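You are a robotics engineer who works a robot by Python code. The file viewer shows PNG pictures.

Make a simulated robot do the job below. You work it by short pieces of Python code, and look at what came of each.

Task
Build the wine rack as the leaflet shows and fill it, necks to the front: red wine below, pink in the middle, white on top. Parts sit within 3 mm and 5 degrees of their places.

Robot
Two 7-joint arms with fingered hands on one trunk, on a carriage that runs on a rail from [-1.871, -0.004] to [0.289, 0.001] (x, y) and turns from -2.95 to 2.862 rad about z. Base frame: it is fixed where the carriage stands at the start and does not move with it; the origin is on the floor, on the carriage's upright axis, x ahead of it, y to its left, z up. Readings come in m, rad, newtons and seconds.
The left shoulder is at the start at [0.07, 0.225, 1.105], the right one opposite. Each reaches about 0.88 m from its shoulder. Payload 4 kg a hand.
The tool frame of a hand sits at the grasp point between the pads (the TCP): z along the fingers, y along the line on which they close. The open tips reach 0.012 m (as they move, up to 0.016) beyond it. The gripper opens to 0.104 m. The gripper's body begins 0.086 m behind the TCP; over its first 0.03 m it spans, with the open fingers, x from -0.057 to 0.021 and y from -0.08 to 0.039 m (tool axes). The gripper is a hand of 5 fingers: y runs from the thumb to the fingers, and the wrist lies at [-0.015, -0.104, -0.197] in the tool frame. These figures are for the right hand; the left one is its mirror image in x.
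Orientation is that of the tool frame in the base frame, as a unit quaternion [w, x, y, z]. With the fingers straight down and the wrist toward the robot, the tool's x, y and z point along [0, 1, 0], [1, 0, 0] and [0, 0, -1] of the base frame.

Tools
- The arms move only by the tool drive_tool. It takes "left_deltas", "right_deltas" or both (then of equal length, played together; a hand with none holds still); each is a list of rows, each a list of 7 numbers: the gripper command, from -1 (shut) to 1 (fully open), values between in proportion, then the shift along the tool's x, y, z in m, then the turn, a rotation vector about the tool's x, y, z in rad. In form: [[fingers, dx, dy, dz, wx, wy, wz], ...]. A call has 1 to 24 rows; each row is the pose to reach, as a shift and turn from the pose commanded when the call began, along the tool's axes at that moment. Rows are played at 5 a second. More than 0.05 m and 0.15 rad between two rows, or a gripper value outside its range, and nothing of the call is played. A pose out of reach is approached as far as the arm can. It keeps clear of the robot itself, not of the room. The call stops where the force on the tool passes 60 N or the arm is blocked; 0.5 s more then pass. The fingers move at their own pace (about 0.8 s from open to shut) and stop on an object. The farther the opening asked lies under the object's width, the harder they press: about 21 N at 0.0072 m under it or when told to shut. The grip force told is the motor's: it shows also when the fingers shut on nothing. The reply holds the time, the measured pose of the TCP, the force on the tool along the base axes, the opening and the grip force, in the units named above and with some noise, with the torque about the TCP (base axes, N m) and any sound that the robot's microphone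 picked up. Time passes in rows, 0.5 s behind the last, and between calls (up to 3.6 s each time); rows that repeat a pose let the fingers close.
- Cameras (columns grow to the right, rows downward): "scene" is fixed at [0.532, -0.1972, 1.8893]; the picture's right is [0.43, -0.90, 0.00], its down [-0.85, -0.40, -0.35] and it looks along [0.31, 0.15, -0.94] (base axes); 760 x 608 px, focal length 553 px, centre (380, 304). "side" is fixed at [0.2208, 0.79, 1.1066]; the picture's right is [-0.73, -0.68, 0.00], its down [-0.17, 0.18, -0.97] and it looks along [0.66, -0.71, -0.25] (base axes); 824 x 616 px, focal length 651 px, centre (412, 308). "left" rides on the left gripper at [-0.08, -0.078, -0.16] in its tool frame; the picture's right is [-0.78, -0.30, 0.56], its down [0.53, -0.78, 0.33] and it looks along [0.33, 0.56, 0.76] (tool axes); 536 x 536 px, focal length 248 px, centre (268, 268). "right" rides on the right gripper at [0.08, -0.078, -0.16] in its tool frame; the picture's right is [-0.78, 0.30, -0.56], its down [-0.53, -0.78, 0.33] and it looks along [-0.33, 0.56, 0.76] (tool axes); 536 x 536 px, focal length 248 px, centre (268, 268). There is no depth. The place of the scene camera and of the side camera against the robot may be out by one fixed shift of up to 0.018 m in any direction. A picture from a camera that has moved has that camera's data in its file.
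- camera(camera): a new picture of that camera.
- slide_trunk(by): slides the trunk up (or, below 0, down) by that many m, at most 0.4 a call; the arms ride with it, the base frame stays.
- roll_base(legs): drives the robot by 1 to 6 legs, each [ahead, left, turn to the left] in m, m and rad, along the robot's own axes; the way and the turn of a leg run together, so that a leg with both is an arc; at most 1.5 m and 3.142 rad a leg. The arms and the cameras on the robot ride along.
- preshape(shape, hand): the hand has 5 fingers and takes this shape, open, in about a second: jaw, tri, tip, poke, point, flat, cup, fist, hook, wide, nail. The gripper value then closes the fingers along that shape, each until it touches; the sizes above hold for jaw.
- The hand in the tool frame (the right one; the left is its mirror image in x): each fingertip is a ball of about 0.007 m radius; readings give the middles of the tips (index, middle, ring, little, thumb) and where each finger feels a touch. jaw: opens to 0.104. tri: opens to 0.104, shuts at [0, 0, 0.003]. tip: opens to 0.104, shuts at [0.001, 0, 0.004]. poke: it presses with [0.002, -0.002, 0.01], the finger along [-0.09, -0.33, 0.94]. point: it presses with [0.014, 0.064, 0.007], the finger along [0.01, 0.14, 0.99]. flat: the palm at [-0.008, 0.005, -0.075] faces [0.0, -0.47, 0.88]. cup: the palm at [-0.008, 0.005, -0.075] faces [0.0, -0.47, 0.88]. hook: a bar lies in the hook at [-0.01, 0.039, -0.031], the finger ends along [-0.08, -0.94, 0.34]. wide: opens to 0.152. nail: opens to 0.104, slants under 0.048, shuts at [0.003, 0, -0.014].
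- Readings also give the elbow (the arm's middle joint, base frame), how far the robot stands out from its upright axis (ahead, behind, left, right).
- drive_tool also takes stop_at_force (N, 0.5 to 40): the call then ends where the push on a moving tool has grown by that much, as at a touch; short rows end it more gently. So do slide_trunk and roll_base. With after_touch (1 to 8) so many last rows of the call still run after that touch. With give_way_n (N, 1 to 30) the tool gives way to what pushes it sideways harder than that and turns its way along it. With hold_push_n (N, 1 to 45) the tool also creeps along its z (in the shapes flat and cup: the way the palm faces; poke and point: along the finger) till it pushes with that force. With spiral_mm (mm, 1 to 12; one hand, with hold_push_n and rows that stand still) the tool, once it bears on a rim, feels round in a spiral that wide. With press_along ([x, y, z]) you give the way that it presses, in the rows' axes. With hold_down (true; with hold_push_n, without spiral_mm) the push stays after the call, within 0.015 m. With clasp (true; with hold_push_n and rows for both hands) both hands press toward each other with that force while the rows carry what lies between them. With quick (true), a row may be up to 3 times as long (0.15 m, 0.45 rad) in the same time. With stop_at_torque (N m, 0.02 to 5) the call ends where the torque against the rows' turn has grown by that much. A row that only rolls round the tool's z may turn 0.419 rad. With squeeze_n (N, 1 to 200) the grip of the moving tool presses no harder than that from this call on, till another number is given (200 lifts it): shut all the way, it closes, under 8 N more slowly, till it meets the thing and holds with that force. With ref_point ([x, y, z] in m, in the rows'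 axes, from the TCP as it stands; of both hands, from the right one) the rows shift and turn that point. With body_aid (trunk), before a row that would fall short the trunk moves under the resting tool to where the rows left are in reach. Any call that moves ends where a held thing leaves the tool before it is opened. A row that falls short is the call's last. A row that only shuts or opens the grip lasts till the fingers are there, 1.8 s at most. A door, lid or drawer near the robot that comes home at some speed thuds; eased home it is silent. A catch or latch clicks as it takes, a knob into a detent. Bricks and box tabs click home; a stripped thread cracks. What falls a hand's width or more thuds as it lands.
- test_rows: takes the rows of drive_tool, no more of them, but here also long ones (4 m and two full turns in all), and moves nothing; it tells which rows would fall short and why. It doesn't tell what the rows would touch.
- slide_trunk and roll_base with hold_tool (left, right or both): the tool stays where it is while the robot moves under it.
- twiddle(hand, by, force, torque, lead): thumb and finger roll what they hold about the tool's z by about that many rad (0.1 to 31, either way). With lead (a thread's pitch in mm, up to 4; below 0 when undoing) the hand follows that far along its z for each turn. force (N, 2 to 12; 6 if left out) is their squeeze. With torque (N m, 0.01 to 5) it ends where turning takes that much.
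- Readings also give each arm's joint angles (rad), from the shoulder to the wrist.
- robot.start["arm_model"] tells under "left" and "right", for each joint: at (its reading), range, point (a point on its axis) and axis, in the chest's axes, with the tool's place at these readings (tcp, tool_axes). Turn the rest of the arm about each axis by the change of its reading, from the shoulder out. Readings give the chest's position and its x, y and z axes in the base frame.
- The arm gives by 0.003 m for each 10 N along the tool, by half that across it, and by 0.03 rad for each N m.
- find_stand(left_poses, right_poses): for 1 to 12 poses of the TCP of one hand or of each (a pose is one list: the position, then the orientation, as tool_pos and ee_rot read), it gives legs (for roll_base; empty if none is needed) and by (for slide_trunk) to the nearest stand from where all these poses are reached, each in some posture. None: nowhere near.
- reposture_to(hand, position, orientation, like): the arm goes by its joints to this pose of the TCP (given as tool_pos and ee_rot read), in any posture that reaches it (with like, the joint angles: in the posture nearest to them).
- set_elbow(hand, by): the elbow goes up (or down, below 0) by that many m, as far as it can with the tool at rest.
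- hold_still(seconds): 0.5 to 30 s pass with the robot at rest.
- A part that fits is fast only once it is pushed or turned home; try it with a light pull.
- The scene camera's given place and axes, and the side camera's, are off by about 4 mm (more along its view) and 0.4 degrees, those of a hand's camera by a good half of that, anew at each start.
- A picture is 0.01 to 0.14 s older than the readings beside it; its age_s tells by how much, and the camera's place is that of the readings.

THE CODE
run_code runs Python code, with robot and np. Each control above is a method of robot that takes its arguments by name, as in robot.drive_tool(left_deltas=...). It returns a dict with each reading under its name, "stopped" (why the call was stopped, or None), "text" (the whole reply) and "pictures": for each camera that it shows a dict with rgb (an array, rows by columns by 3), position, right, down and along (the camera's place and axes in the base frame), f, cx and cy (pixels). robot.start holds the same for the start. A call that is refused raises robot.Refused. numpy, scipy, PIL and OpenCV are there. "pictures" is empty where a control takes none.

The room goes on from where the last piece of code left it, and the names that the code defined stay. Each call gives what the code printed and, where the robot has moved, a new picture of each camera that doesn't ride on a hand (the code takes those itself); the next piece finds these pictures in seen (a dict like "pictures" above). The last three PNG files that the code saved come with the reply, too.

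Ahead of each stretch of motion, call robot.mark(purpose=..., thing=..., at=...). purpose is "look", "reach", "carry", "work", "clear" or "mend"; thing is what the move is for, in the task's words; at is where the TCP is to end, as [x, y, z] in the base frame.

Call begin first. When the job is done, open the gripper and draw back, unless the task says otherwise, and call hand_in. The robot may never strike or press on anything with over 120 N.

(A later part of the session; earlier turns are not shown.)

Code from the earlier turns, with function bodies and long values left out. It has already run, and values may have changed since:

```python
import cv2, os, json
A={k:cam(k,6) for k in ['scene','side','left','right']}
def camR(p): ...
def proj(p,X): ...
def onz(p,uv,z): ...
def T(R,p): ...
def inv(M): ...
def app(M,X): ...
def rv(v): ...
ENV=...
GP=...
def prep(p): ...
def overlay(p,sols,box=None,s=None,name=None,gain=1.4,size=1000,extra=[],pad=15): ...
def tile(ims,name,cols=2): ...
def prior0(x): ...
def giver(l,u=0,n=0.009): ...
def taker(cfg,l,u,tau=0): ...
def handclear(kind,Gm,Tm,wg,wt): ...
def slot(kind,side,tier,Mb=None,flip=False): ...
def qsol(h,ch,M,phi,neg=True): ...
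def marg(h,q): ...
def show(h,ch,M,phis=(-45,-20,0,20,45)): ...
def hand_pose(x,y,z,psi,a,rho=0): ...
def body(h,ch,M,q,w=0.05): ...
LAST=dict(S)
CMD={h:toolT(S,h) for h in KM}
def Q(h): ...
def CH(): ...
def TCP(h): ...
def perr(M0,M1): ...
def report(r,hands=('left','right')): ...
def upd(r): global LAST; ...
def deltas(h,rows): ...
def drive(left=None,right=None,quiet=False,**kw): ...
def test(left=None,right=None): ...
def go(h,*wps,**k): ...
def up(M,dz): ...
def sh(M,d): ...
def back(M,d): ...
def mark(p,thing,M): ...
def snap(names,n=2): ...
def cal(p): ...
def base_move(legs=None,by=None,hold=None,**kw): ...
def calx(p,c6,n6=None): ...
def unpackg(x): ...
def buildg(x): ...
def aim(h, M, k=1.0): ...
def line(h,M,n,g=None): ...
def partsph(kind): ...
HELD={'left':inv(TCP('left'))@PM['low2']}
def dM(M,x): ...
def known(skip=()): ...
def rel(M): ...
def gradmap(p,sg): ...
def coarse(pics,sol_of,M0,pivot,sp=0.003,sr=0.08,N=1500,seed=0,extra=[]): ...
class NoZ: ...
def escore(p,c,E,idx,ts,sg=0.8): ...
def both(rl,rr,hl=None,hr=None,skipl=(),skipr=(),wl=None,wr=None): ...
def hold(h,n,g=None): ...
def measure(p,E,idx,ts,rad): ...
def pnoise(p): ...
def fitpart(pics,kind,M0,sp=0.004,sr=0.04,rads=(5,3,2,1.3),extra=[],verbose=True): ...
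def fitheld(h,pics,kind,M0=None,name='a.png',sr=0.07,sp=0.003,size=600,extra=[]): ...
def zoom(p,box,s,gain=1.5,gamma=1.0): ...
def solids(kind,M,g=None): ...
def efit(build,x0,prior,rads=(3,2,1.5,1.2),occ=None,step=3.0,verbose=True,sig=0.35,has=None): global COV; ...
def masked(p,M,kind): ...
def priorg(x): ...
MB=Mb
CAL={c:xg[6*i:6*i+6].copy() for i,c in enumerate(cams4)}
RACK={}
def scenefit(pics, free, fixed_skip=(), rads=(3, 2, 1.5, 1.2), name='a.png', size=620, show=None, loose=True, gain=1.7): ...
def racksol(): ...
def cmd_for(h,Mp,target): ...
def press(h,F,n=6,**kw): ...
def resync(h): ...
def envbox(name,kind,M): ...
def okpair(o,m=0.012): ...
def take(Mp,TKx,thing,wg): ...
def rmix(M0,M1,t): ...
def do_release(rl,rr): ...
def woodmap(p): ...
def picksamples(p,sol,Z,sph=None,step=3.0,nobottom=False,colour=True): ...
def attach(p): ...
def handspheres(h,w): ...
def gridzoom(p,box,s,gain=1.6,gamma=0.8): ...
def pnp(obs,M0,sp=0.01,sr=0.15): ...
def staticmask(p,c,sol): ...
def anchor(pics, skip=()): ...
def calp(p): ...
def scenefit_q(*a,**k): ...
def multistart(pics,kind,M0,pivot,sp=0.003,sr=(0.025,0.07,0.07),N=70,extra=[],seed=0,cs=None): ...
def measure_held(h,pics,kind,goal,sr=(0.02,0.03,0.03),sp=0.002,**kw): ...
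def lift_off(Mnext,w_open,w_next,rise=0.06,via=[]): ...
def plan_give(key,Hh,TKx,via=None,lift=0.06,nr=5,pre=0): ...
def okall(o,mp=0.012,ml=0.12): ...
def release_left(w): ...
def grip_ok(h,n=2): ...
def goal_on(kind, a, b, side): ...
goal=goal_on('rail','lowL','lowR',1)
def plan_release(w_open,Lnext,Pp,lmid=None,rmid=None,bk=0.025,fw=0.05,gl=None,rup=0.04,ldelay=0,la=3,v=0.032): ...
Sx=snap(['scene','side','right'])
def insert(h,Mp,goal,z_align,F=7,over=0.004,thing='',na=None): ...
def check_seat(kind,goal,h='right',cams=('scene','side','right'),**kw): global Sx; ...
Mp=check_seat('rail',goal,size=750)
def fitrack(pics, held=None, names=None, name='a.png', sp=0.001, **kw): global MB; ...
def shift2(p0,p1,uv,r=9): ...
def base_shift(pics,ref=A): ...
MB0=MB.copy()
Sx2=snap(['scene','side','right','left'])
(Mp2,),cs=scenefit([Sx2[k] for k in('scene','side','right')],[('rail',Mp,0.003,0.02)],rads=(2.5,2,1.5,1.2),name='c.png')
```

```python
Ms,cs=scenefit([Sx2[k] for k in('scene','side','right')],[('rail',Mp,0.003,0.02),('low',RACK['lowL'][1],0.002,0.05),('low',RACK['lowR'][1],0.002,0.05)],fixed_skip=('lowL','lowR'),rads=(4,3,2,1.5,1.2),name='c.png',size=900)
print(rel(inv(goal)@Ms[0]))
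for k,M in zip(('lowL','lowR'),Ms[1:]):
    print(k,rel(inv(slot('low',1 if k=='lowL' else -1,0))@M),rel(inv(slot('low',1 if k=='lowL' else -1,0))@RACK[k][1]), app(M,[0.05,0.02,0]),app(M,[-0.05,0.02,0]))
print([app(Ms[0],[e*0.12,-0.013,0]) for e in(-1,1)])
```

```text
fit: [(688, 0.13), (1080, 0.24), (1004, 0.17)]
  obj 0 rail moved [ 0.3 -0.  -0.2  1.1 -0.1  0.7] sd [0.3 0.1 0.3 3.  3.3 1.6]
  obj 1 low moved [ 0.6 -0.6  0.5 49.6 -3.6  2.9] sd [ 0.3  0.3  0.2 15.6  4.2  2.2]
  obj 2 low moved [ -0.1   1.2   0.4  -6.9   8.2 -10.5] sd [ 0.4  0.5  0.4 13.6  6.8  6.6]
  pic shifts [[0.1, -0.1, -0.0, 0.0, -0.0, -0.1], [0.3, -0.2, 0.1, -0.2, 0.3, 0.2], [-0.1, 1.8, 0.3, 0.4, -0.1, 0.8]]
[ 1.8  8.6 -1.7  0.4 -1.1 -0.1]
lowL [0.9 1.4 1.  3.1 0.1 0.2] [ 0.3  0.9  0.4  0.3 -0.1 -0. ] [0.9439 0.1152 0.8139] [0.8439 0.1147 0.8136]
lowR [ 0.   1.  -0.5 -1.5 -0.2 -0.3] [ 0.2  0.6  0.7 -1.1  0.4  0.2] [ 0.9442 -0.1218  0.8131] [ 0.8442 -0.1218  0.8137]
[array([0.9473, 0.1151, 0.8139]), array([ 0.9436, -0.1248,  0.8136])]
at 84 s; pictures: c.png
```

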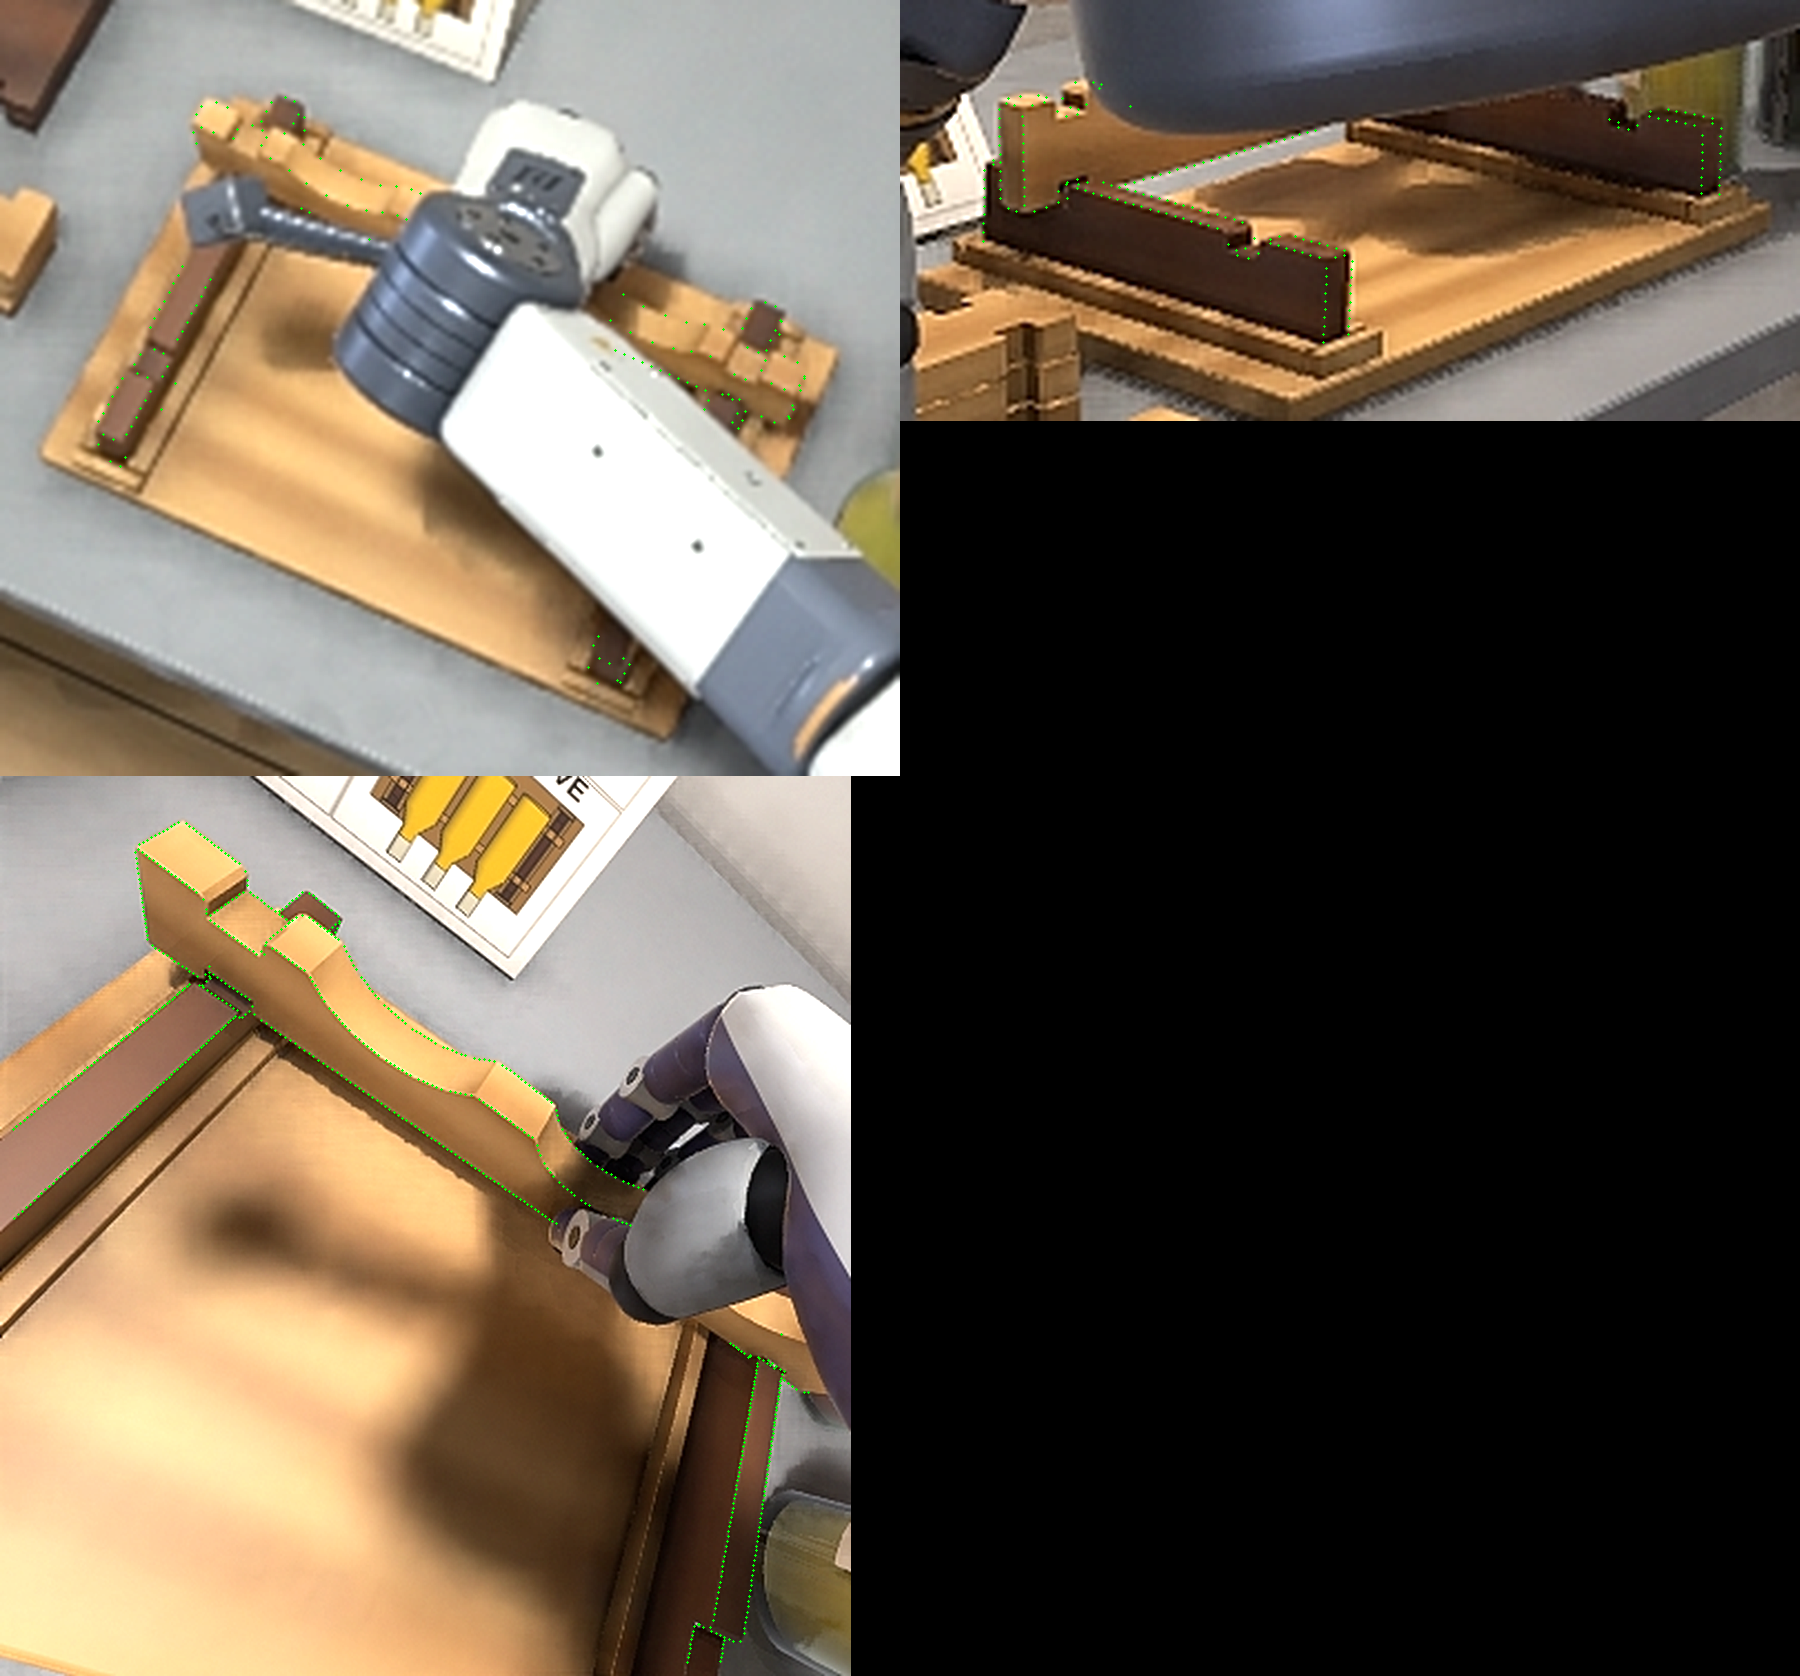

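```python
Mp=Ms[0];HELD['right']=inv(TCP('right'))@Mp
r=insert('right',Mp,goal,0.0093,F=7,over=0.004,thing='rear rail of the lowest tier',na=2)
Mp=check_seat('rail',goal)
```

```text
t 85.7 stopped: stopped in row 5 (right hand): the force on the tool changed by as much as was asked; the commanded pose now lies on the row's line, as far along as the tool got | base [0.2868, -0.0005, 0.038] z 1.107
  * right_touch : [[0.0055, 0.005, 0.0041], [-0.0114, 0.0036, 0.004], [-0.0273, 0.002, 0.0005], None, [-0.0009, -0.0094, 0.0021]]
  * right joints allow a turn about the tool's z of : [1.745, -1.92]
  * stopped in row 5 (right hand) : the force on the tool changed by as much as was asked; the commanded pose now lies on the row's line, as far along as the tool got
  right [0.9453, -0.0101, 0.823] err [0. 0. 0. 0. 0. 0.] F [0.0, 0.6, 1.7] Tq [0.0, -0.01, 0.1] open 0.0052 grip 21.0 
     q [ 1.57  0.35 -1.82  1.45  0.96 -1.06  1.3 ] elb [0.6965, -0.3073, 1.1021] sw 11
went down 4.1 of 8.6
fit: [(689, 0.13), (1077, 0.25), (932, 0.19)]
  obj 0 rail moved [ -0.5  -0.5   0.2 -26.7  -9.2   5.5] sd [0.2 0.1 0.4 3.1 3.3 1.6]
  pic shifts [[0.0, -0.1, 0.0, 0.1, -0.0, -0.2], [0.4, -0.3, 0.1, -0.2, 0.3, 0.2], [0.6, -0.6, -0.4, 1.2, 0.7, 0.7]]
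seat error [-0.2  4.6  0.7  0.3 -0.1  2.1]
at 86 s; pictures: scene, side, a.png
```

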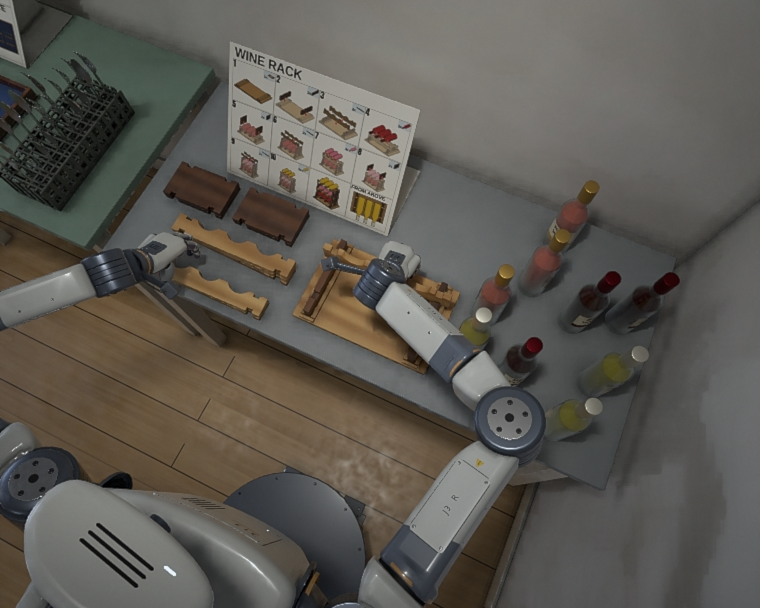

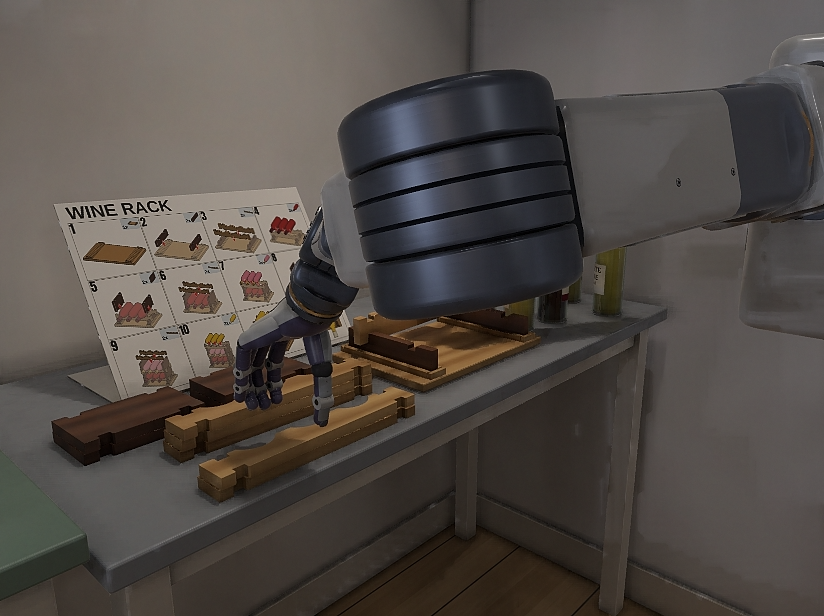

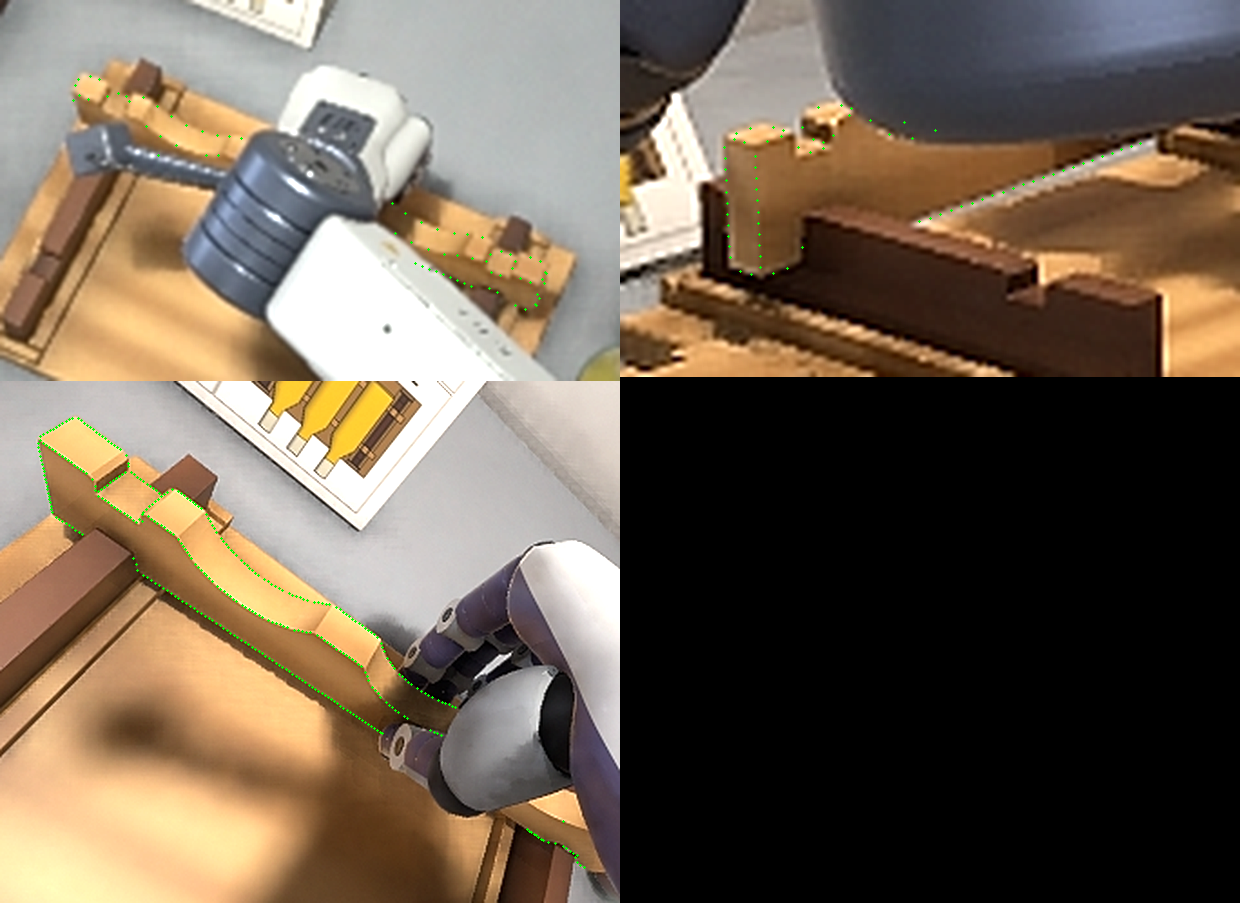

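```python
Ms,cs=scenefit([Sx[k] for k in('scene','side','right')],[('rail',Mp,0.003,0.02),('low',RACK['lowL'][1],0.002,0.05),('low',RACK['lowR'][1],0.002,0.05)],fixed_skip=('lowL','lowR'),rads=(4,3,2,1.5,1.2),name=None)
print(rel(inv(goal)@Ms[0]))
for k,M in zip(('lowL','lowR'),Ms[1:]):
    print(k,rel(inv(slot('low',1 if k=='lowL' else -1,0))@M), app(M,[0.05,0.02,0]),app(M,[-0.05,0.02,0]))
print([app(Ms[0],[e*0.12,-0.013,0]) for e in(-1,1)])
so=solids('rail',Ms[0])+solids('low',Ms[2])
tile([overlay(cs[2],so,box=(300,370,390,440),s=9,gain=2.0),zoom(Sx['right'],(300,370,390,440),9,gain=2.0),overlay(cs[0],so,box=(420,270,480,320),s=13,gain=1.6),zoom(Sx['scene'],(420,270,480,320),13,gain=1.6)],'d.png')
```

```text
fit: [(693, 0.14), (1078, 0.25), (999, 0.17)]
  obj 0 rail moved [-0.1  0.2  0.2 -1.7 -1.1  0.1] sd [0.2 0.1 0.4 3.2 3.3 1.6]
  obj 1 low moved [-0.3  0.3  0.1  2.5 -1.2  2.1] sd [ 0.3  0.3  0.2 13.   4.   1.9]
  obj 2 low moved [ -0.6   1.5   0.5 -50.1   7.6 -14. ] sd [ 0.3  0.5  0.5 14.   7.3  7.3]
  pic shifts [[0.0, -0.0, -0.1, 0.1, -0.0, -0.2], [0.3, -0.2, 0.1, -0.2, 0.3, 0.2], [0.4, -0.3, -0.5, -0.0, 0.1, 1.0]]
[-0.3  4.8  0.8  0.3 -0.1  2.2]
lowL [-0.1  1.   0.1  0.4  0.   0.1] [0.943  0.117  0.8134] [0.843  0.1166 0.8134]
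lowR [-0.5  1.1 -0.9 -4.  -0.4 -0.3] [ 0.9437 -0.1208  0.8132] [ 0.8437 -0.1205  0.8137]
[array([0.9428, 0.1167, 0.8055]), array([ 0.9431, -0.1231,  0.8145])]
at 86 s; pictures: d.png
```

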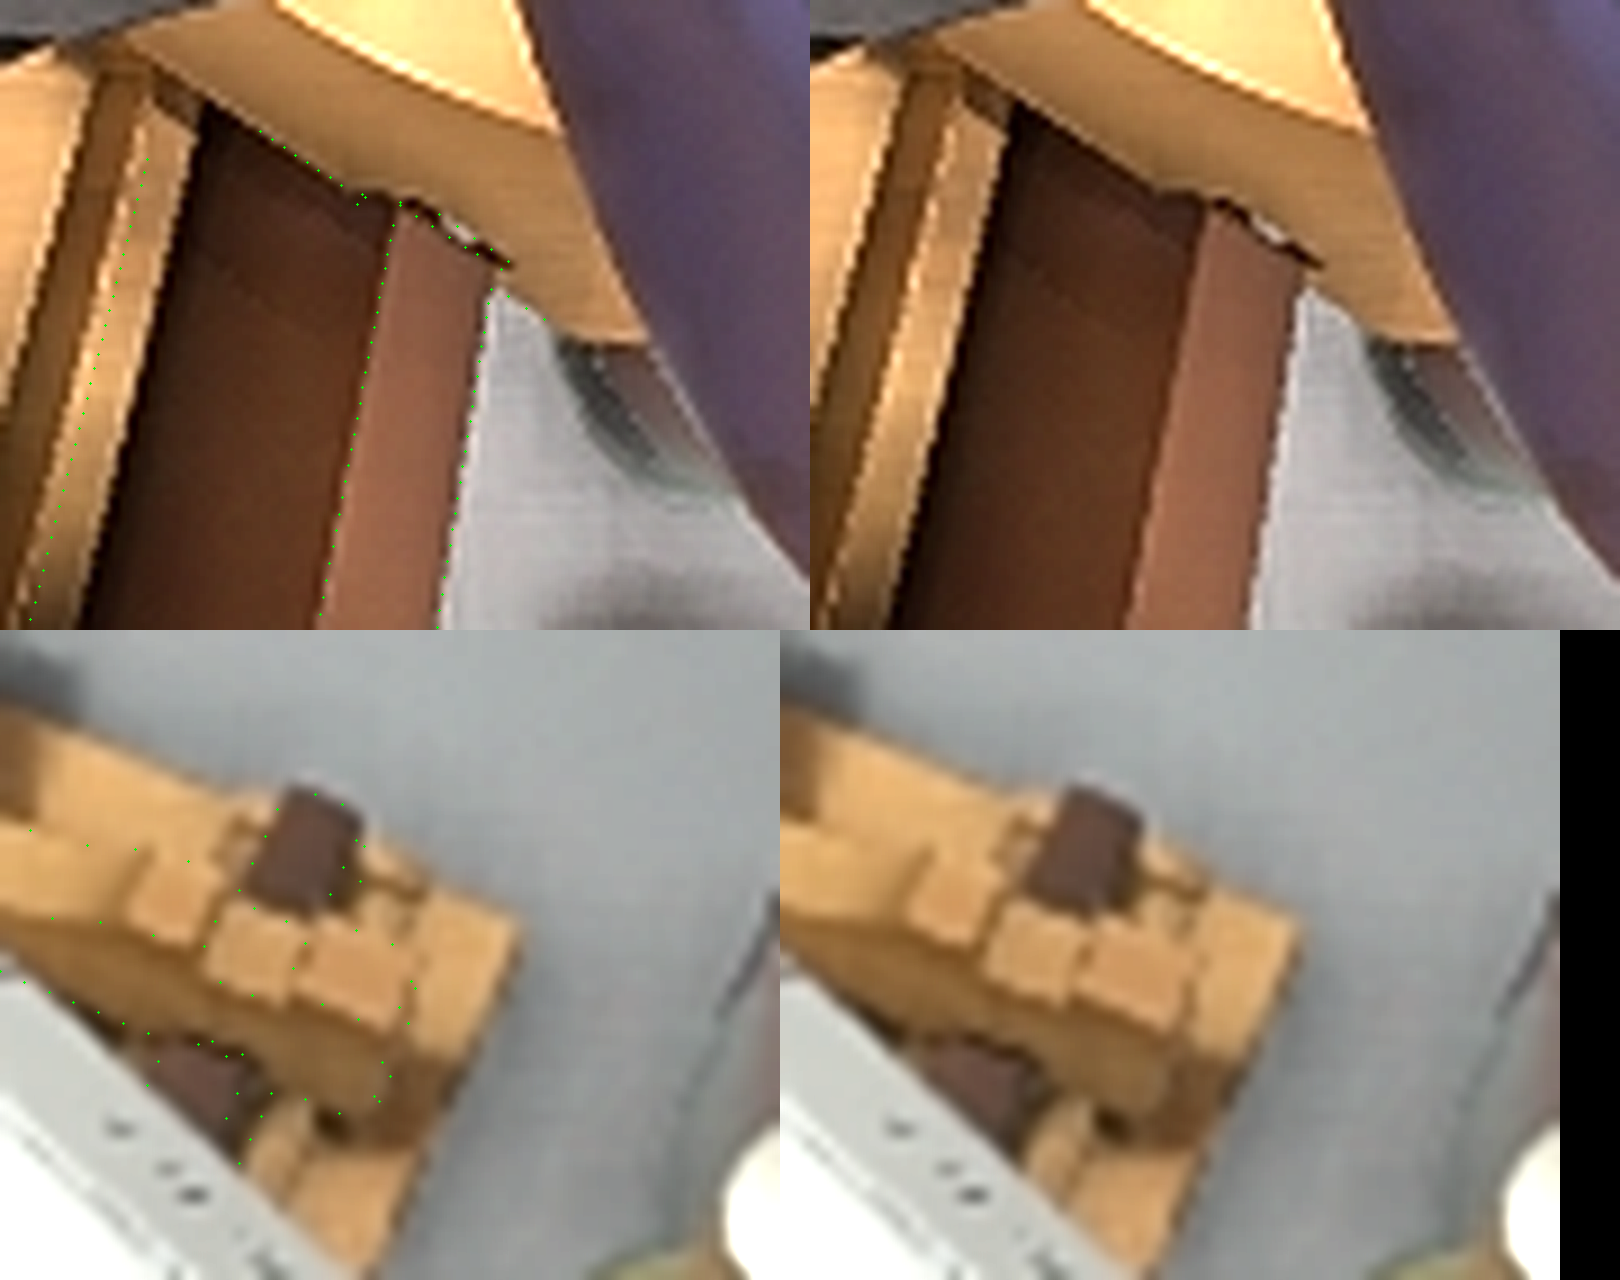

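```python
def render(p,objs,box,s=9,bg=(190,190,195),px=True):
    # objs: list of (solids,colour); flat shaded, supersampled by s
    W,H=(box[2]-box[0])*s,(box[3]-box[1])*s;Z=np.full((H,W),9.0,np.float32);im=np.zeros((H,W,3),np.float32)+bg;R=camR(p);c=np.array(p['position'])
    for sols,col in objs:
      for o,z0,z1,M in sols:
        n=len(o);a0=app(M,np.c_[o,np.full(n,z0)]);a1=app(M,np.c_[o,np.full(n,z1)]);d=np.roll(o,-1,0)-o
        fs=[(a1,M[:3,2]),(a0,-M[:3,2])]+[(np.array([a0[i],a0[(i+1)%n],a1[(i+1)%n],a1[i]]),M[:3,:3]@np.array([d[i,1],-d[i,0],0])) for i in range(n)]
        for V,nr in fs:
            if nr@(V[0]-c)>=0: continue
            Vc=(V-c)@R.T
            if Vc[:,2].min()<0.01: continue
            uv=(Vc[:,:2]/Vc[:,2:]*p['f']+[p['cx']-box[0],p['cy']-box[1]])*s-0.5
            m=np.zeros((H,W),np.uint8);cv2.fillPoly(m,[np.round(uv*16).astype(np.int32)],1,shift=4)
            if not m.any(): continue
            nc=R@nr;u=((np.arange(W)+.5)/s+box[0]-p['cx'])/p['f'];v=((np.arange(H)+.5)/s+box[1]-p['cy'])/p['f']
            z=np.clip((nc@Vc[0])/(nc[0]*u[None]+nc[1]*v[:,None]+nc[2]-1e-12),Vc[:,2].min(),Vc[:,2].max());k=(m>0)&(z<Z);Z[k]=z[k];nn=nr/np.linalg.norm(nr)
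            im[k]=np.array(col)*(0.55+0.45*nn[2]-0.15*nn[0])
    if px: im=cv2.resize(cv2.resize(im,(W//s,H//s),interpolation=cv2.INTER_AREA),(W,H),interpolation=cv2.INTER_LANCZOS4)
    return np.clip(im,0,255).astype(np.uint8)
box=(333,383,367,410);ims=[zoom(Sx['right'],box,14,gain=2.0)]
Ml=Ms[2]
for dx in(-2.2,0,1,2.2,3.2):
    Mr=Ms[0].copy();tgt=app(Ml,[0.05,GP['lowH']/2,0])+[dx*1e-3,0,0];Mr[:3,3]+=tgt-app(Mr,[0.12,-GP['railH']/2+GP['nd'],0])
    im=render(cs[2],[(solids('rail',Mr),(255,200,110)),(solids('low',Ml),(150,95,70)),(solids('base',MB),(255,200,110))],box,s=14);cv2.putText(im,str(dx),(5,20),0,0.7,(0,255,0),2);ims.append(im)
tile(ims,'d.png',cols=3)
```

```text
at 86 s; pictures: d.png
```

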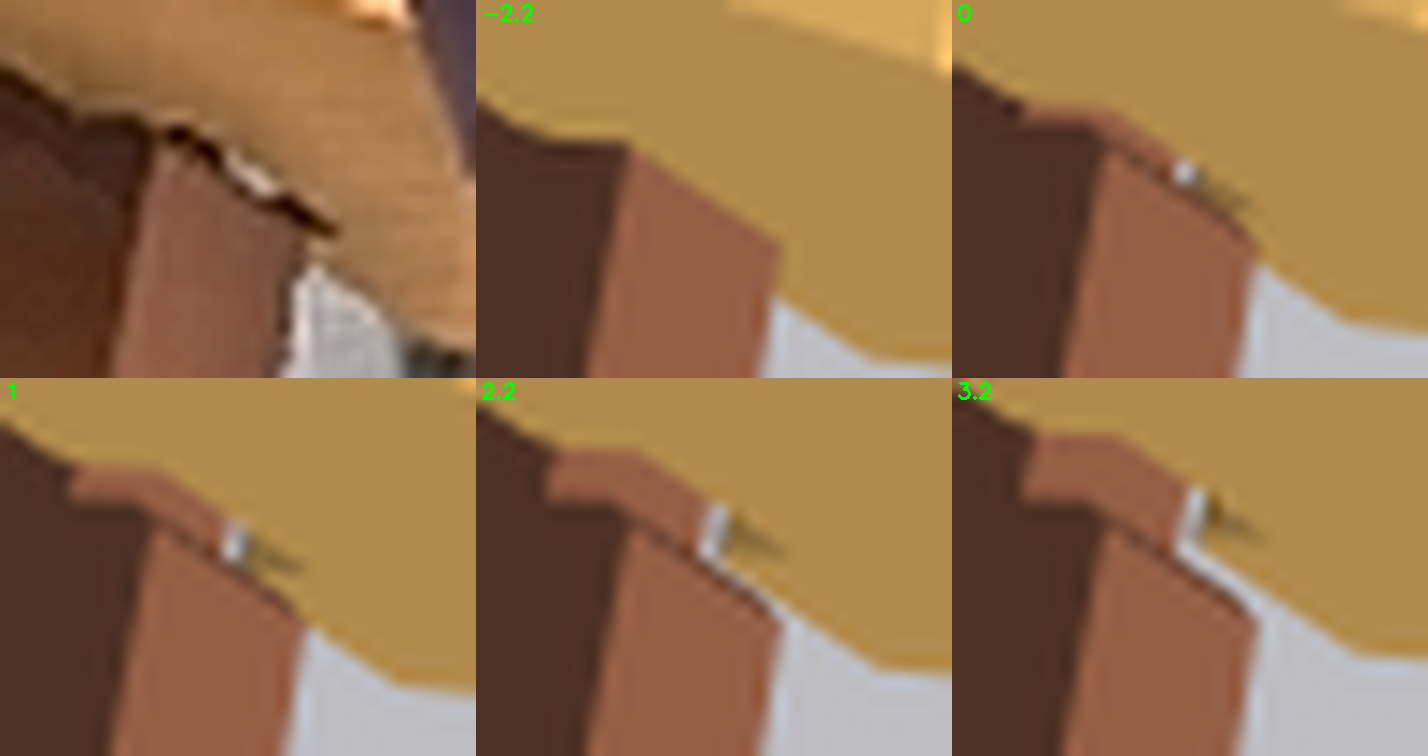

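```python
box=(330,380,372,412);s=10;ims=[zoom(Sx['right'],box,s,gain=2.0,gamma=0.7)]
for d in[(0,0,0),(0,-1,0),(0,-2,0),(0,-1,1),(-1,-1,1),(-1,-1,2),(-2,-1,2),(0,-2,1),(1,-2,0),(2,-2,-1),(2,-1,-1)]:
    Mr=Ms[0].copy();tgt=app(Ml,[0.05,GP['lowH']/2,0])+np.array(d)*1e-3;Mr[:3,3]+=tgt-app(Mr,[0.12,-GP['railH']/2+GP['nd'],0])
    im=render(cs[2],[(solids('rail',Mr),(255,200,110)),(solids('low',Ml),(150,95,70)),(solids('base',MB),(255,200,110))],box,s=s);cv2.putText(im,str(d),(5,20),0,0.7,(0,255,0),2);ims.append(im)
tile(ims,'d.png',cols=4)
r=robot.hold_still(seconds=0.5) if False else None
```

```text
at 86 s; pictures: d.png
```

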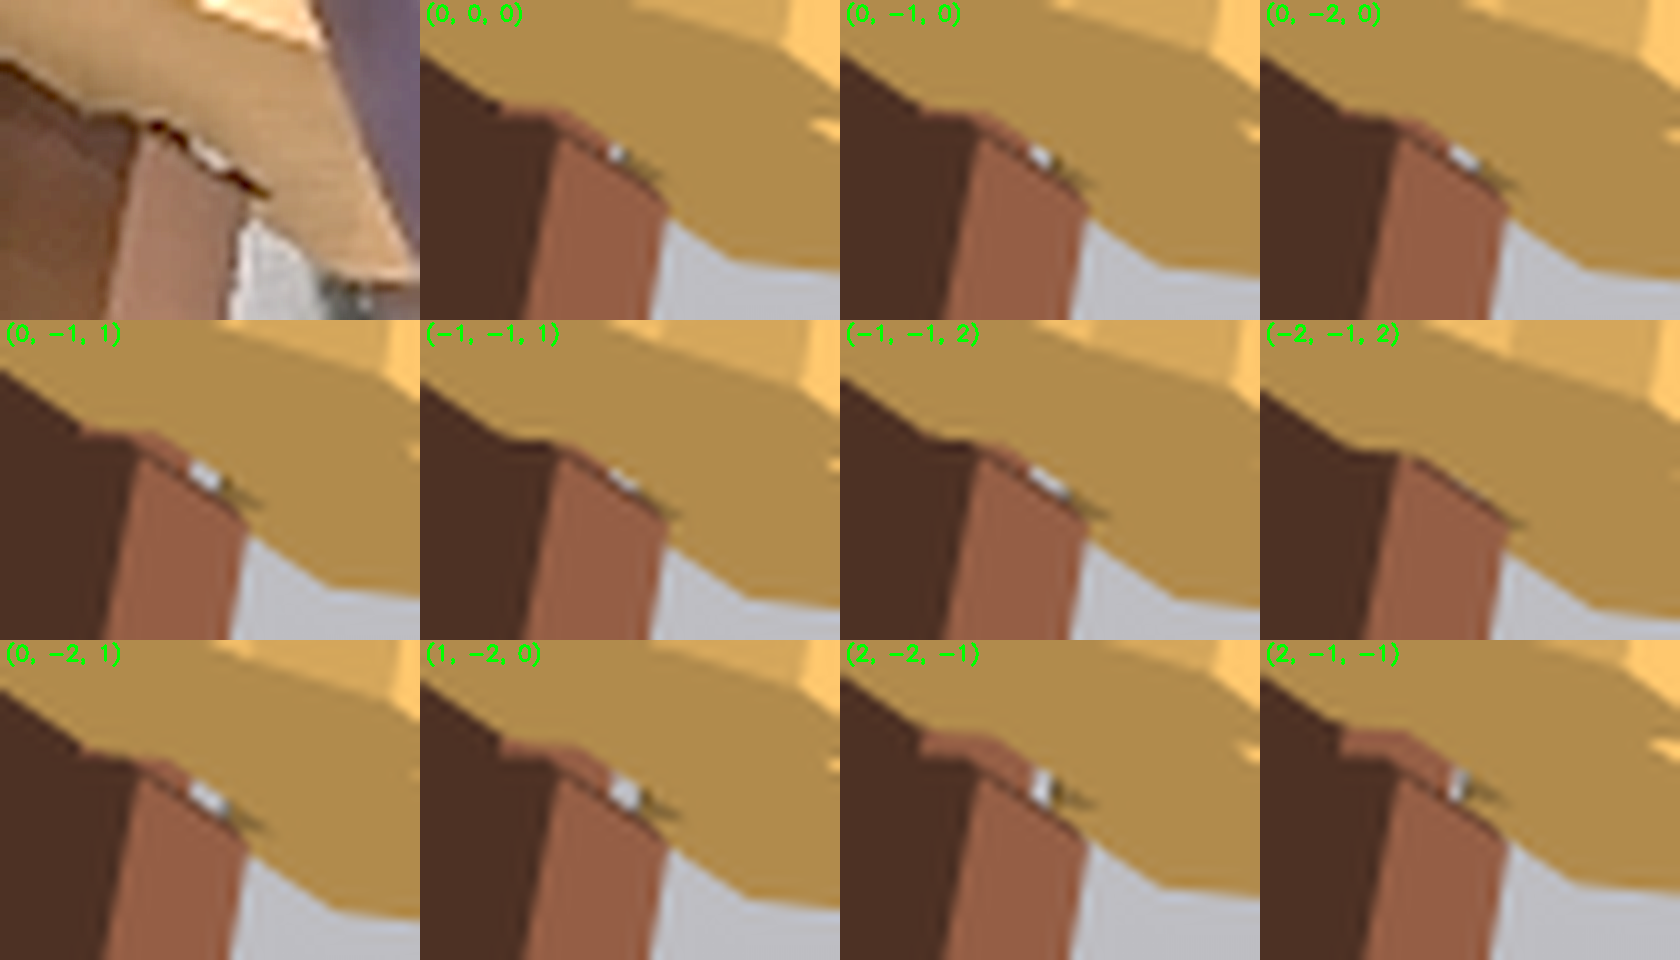

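```python
Mp=Ms[0];HELD['right']=inv(TCP('right'))@Mp
Mu=up(CMD['right'],0.0035);mark('mend','rear rail of the lowest tier (unload the leaning low board)',Mu)
r=drive(right=line('right',Mu,2))
def jointfit(kind,names,h='right',cams=('scene','side','right'),name='c.png',size=700,S_=None,M0=None,rads=(4,3,2,1.5,1.2)):
    global Sx
    Sx=snap(cams) if S_ is None else S_
    Ms,cs=scenefit([Sx[k] for k in cams],[(kind,TCP(h)@HELD[h] if M0 is None else M0,0.003,0.02)]+[(RACK[n][0],RACK[n][1],0.002,0.04) for n in names],fixed_skip=names,rads=rads,name=name,size=size)
    print('part vs goal',rel(inv(goal)@Ms[0]))
    for n,M in zip(names,Ms[1:]): print(n,'vs stored',rel(inv(RACK[n][1])@M))
    return Ms,cs
Ms,cs=jointfit('rail',('lowL','lowR'),name=None)
for M in Ms[1:]: print(app(M,[0.05,0.012,0]))
print([app(Ms[0],[e*0.12,-0.021,0]) for e in(-1,1)])
so=solids('rail',Ms[0])+solids('low',Ms[2])
tile([overlay(cs[2],so,box=(300,370,390,440),s=7,gain=2.0),zoom(Sx['right'],(300,370,390,440),7,gain=2.0)],'d.png')
```

```text
t 86.6 stopped: None | base [0.2868, -0.0005, 0.038] z 1.1071
  * right_touch : [[0.0054, 0.0052, 0.0037], [-0.0107, 0.0034, 0.0038], [-0.0275, 0.0017, 0.0], None, [-0.0013, -0.0099, 0.0017]]
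  * right joints allow a turn about the tool's z of : [1.745, -1.92]
  right [0.9461, -0.0098, 0.8248] err [ 0.8  0.3 -1.7  1.3  1.5 -0. ] F [0.5, -0.6, 0.6] Tq [0.0, 0.02, 0.04] open 0.0052 grip 20.7 
     q [ 1.57  0.36 -1.82  1.46  0.96 -1.06  1.29] elb [0.6962, -0.3102, 1.1028] sw 11
fit: [(691, 0.13), (1076, 0.24), (1025, 0.19)]
  obj 0 rail moved [-0.6 -1.5 -0.3 14.4  1.7 -0.2] sd [0.2 0.1 0.4 3.3 3.3 1.6]
  obj 1 low moved [-0.3 -0.5  0.4 29.4 -0.9  2.4] sd [ 0.3  0.3  0.2 13.3  4.   1.9]
  obj 2 low moved [ -0.6   1.3   0.3  -7.4  10.3 -11.1] sd [ 0.3  0.5  0.5 13.4  7.   6.9]
  pic shifts [[0.1, -0.0, -0.1, 0.0, -0.0, -0.1], [0.3, -0.2, 0.1, -0.2, 0.3, 0.2], [-0.5, 1.4, -1.0, 0.8, 1.6, 1.3]]
part vs goal [ 0.9  6.4  0.6  0.1 -0.1  1.3]
lowL vs stored [-0.3  0.4  0.5  1.7  0.1  0.1]
lowR vs stored [-0.6  0.4 -1.3 -0.4 -0.6 -0.6]
[0.9431 0.116  0.8057]
[ 0.9436 -0.122   0.805 ]
[array([0.943 , 0.1156, 0.8009]), array([ 0.9433, -0.1244,  0.8062])]
at 87 s; pictures: scene, side, d.png
```

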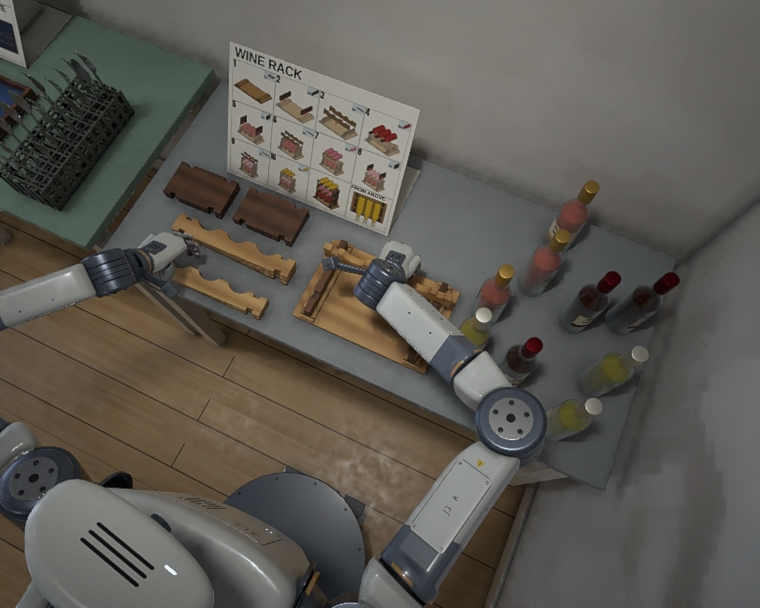

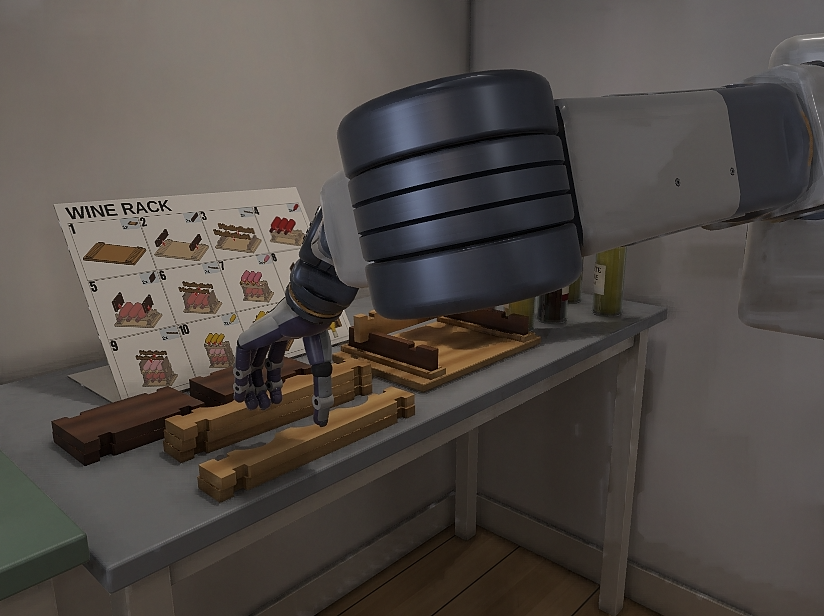

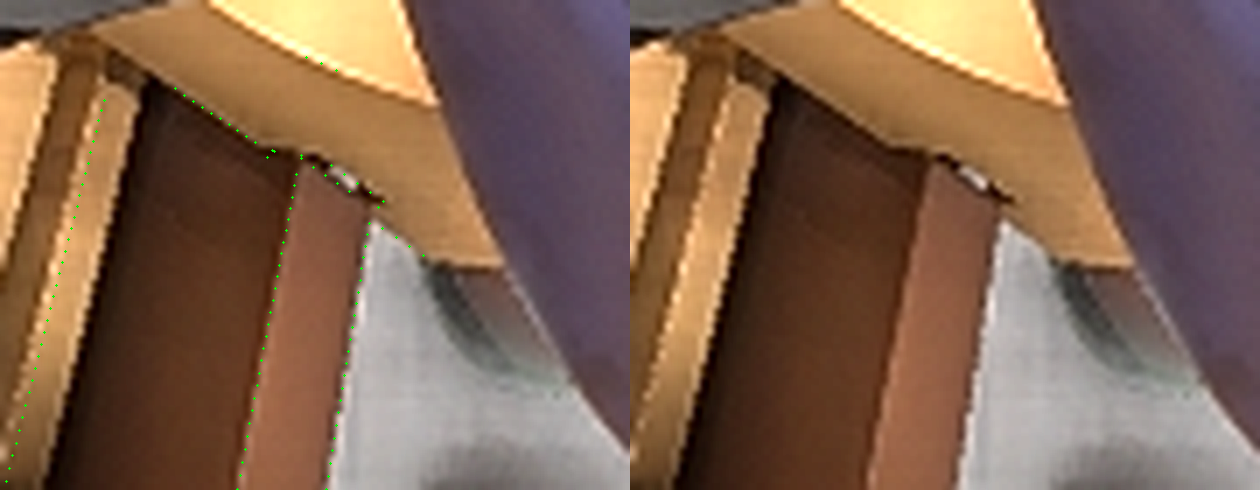

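```python
Mp=Ms[0];HELD['right']=inv(TCP('right'))@Mp;C0=CMD['right']
def about(M,c,w,d=(0,0,0)):
    R=rv(np.array(w,float));return T(R@M[:3,:3],R@(M[:3,3]-c)+c+np.array(d,float))
c0=Mp[:3,3];a=np.radians(1.5)
M1=about(C0,c0,(-a,0,0),(0,0,0.0015));M2=about(C0,c0,(-a,0,0),(0,0.0023,0.0015));M3=about(C0,c0,(-a*.7,0,0),(0,0.0023,-0.0025));M4=about(C0,c0,(0,0,0),(0,0.0015,-0.006));M5=about(C0,c0,(0.005,0,0),(0,0.001,-0.0105))
print([np.round((app(M@inv(C0)@Mp,[e*0.12,-0.021,0])-app(Mp,[e*0.12,-0.021,0]))*1000,1) for M in(M1,M3,M5) for e in(-1,1)])
mark('mend','rear rail of the lowest tier (seat its right end)',goal@inv(HELD['right']))
r=drive(right=[(M,-1) for M in(M1,M2,M2,M3,M4,M5)],stop_at_force=7)
Ms,cs=jointfit('rail',('lowL','lowR'),name='c.png')
```

```text
[array([ 0. , -0.7, -1.6]), array([ 0. , -0.4,  4.7]), array([ 0. ,  1.8, -4.7]), array([ 0. ,  2. , -0.3]), array([ 0. ,  1.1, -9.9]), array([  0. ,   1.1, -11.1])]
t 88.6 stopped: stopped in row 6 (right hand): the force on the tool changed by as much as was asked; the commanded pose now lies on the row's line, as far along as the tool got | base [0.2868, -0.0005, 0.038] z 1.107
  * right_touch : [[0.0074, 0.0055, 0.0039], [-0.0106, 0.0028, 0.0037], [-0.0266, 0.0023, 0.0008], None, [0.0, -0.0094, 0.0018]]
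  * right joints allow a turn about the tool's z of : [1.571, -1.92]
  * stopped in row 6 (right hand) : the force on the tool changed by as much as was asked; the commanded pose now lies on the row's line, as far along as the tool got
  right [0.9461, -0.0103, 0.8179] err [0. 0. 0. 0. 0. 0.] F [2.1, -2.2, 1.0] Tq [0.0, -0.03, 0.03] open 0.0058 grip 20.6 
     q [ 1.55  0.35 -1.82  1.45  0.95 -1.05  1.3 ] elb [0.6942, -0.3075, 1.095] sw 10
fit: [(702, 0.13), (1090, 0.25), (1057, 0.17)]
  obj 0 rail moved [ 0.1  2.6  1.  14.1  1.8 -1.2] sd [0.3 0.1 0.4 3.4 3.3 1.7]
  obj 1 low moved [-0.3  1.3  0.1  4.4 -2.5  2.2] sd [0.3 0.1 0.2 2.4 4.1 1.8]
  obj 2 low moved [ -0.3   0.8   0.   -0.5  11.5 -14.3] sd [ 0.3  0.5  0.4 13.   6.3  6.4]
  pic shifts [[0.1, -0.0, -0.1, 0.0, -0.0, -0.1], [0.3, -0.2, 0.2, -0.2, 0.4, 0.2], [0.2, 2.0, -0.6, 1.6, -0.5, 1.6]]
part vs goal [-1.2  0.4  0.5  0.3 -0.   0.2]
lowL vs stored [-0.3  0.1 -1.3  0.3  0.1  0.1]
lowR vs stored [-0.3  0.1 -0.8 -0.  -0.8 -0.7]
at 89 s; pictures: scene, side, c.png
```

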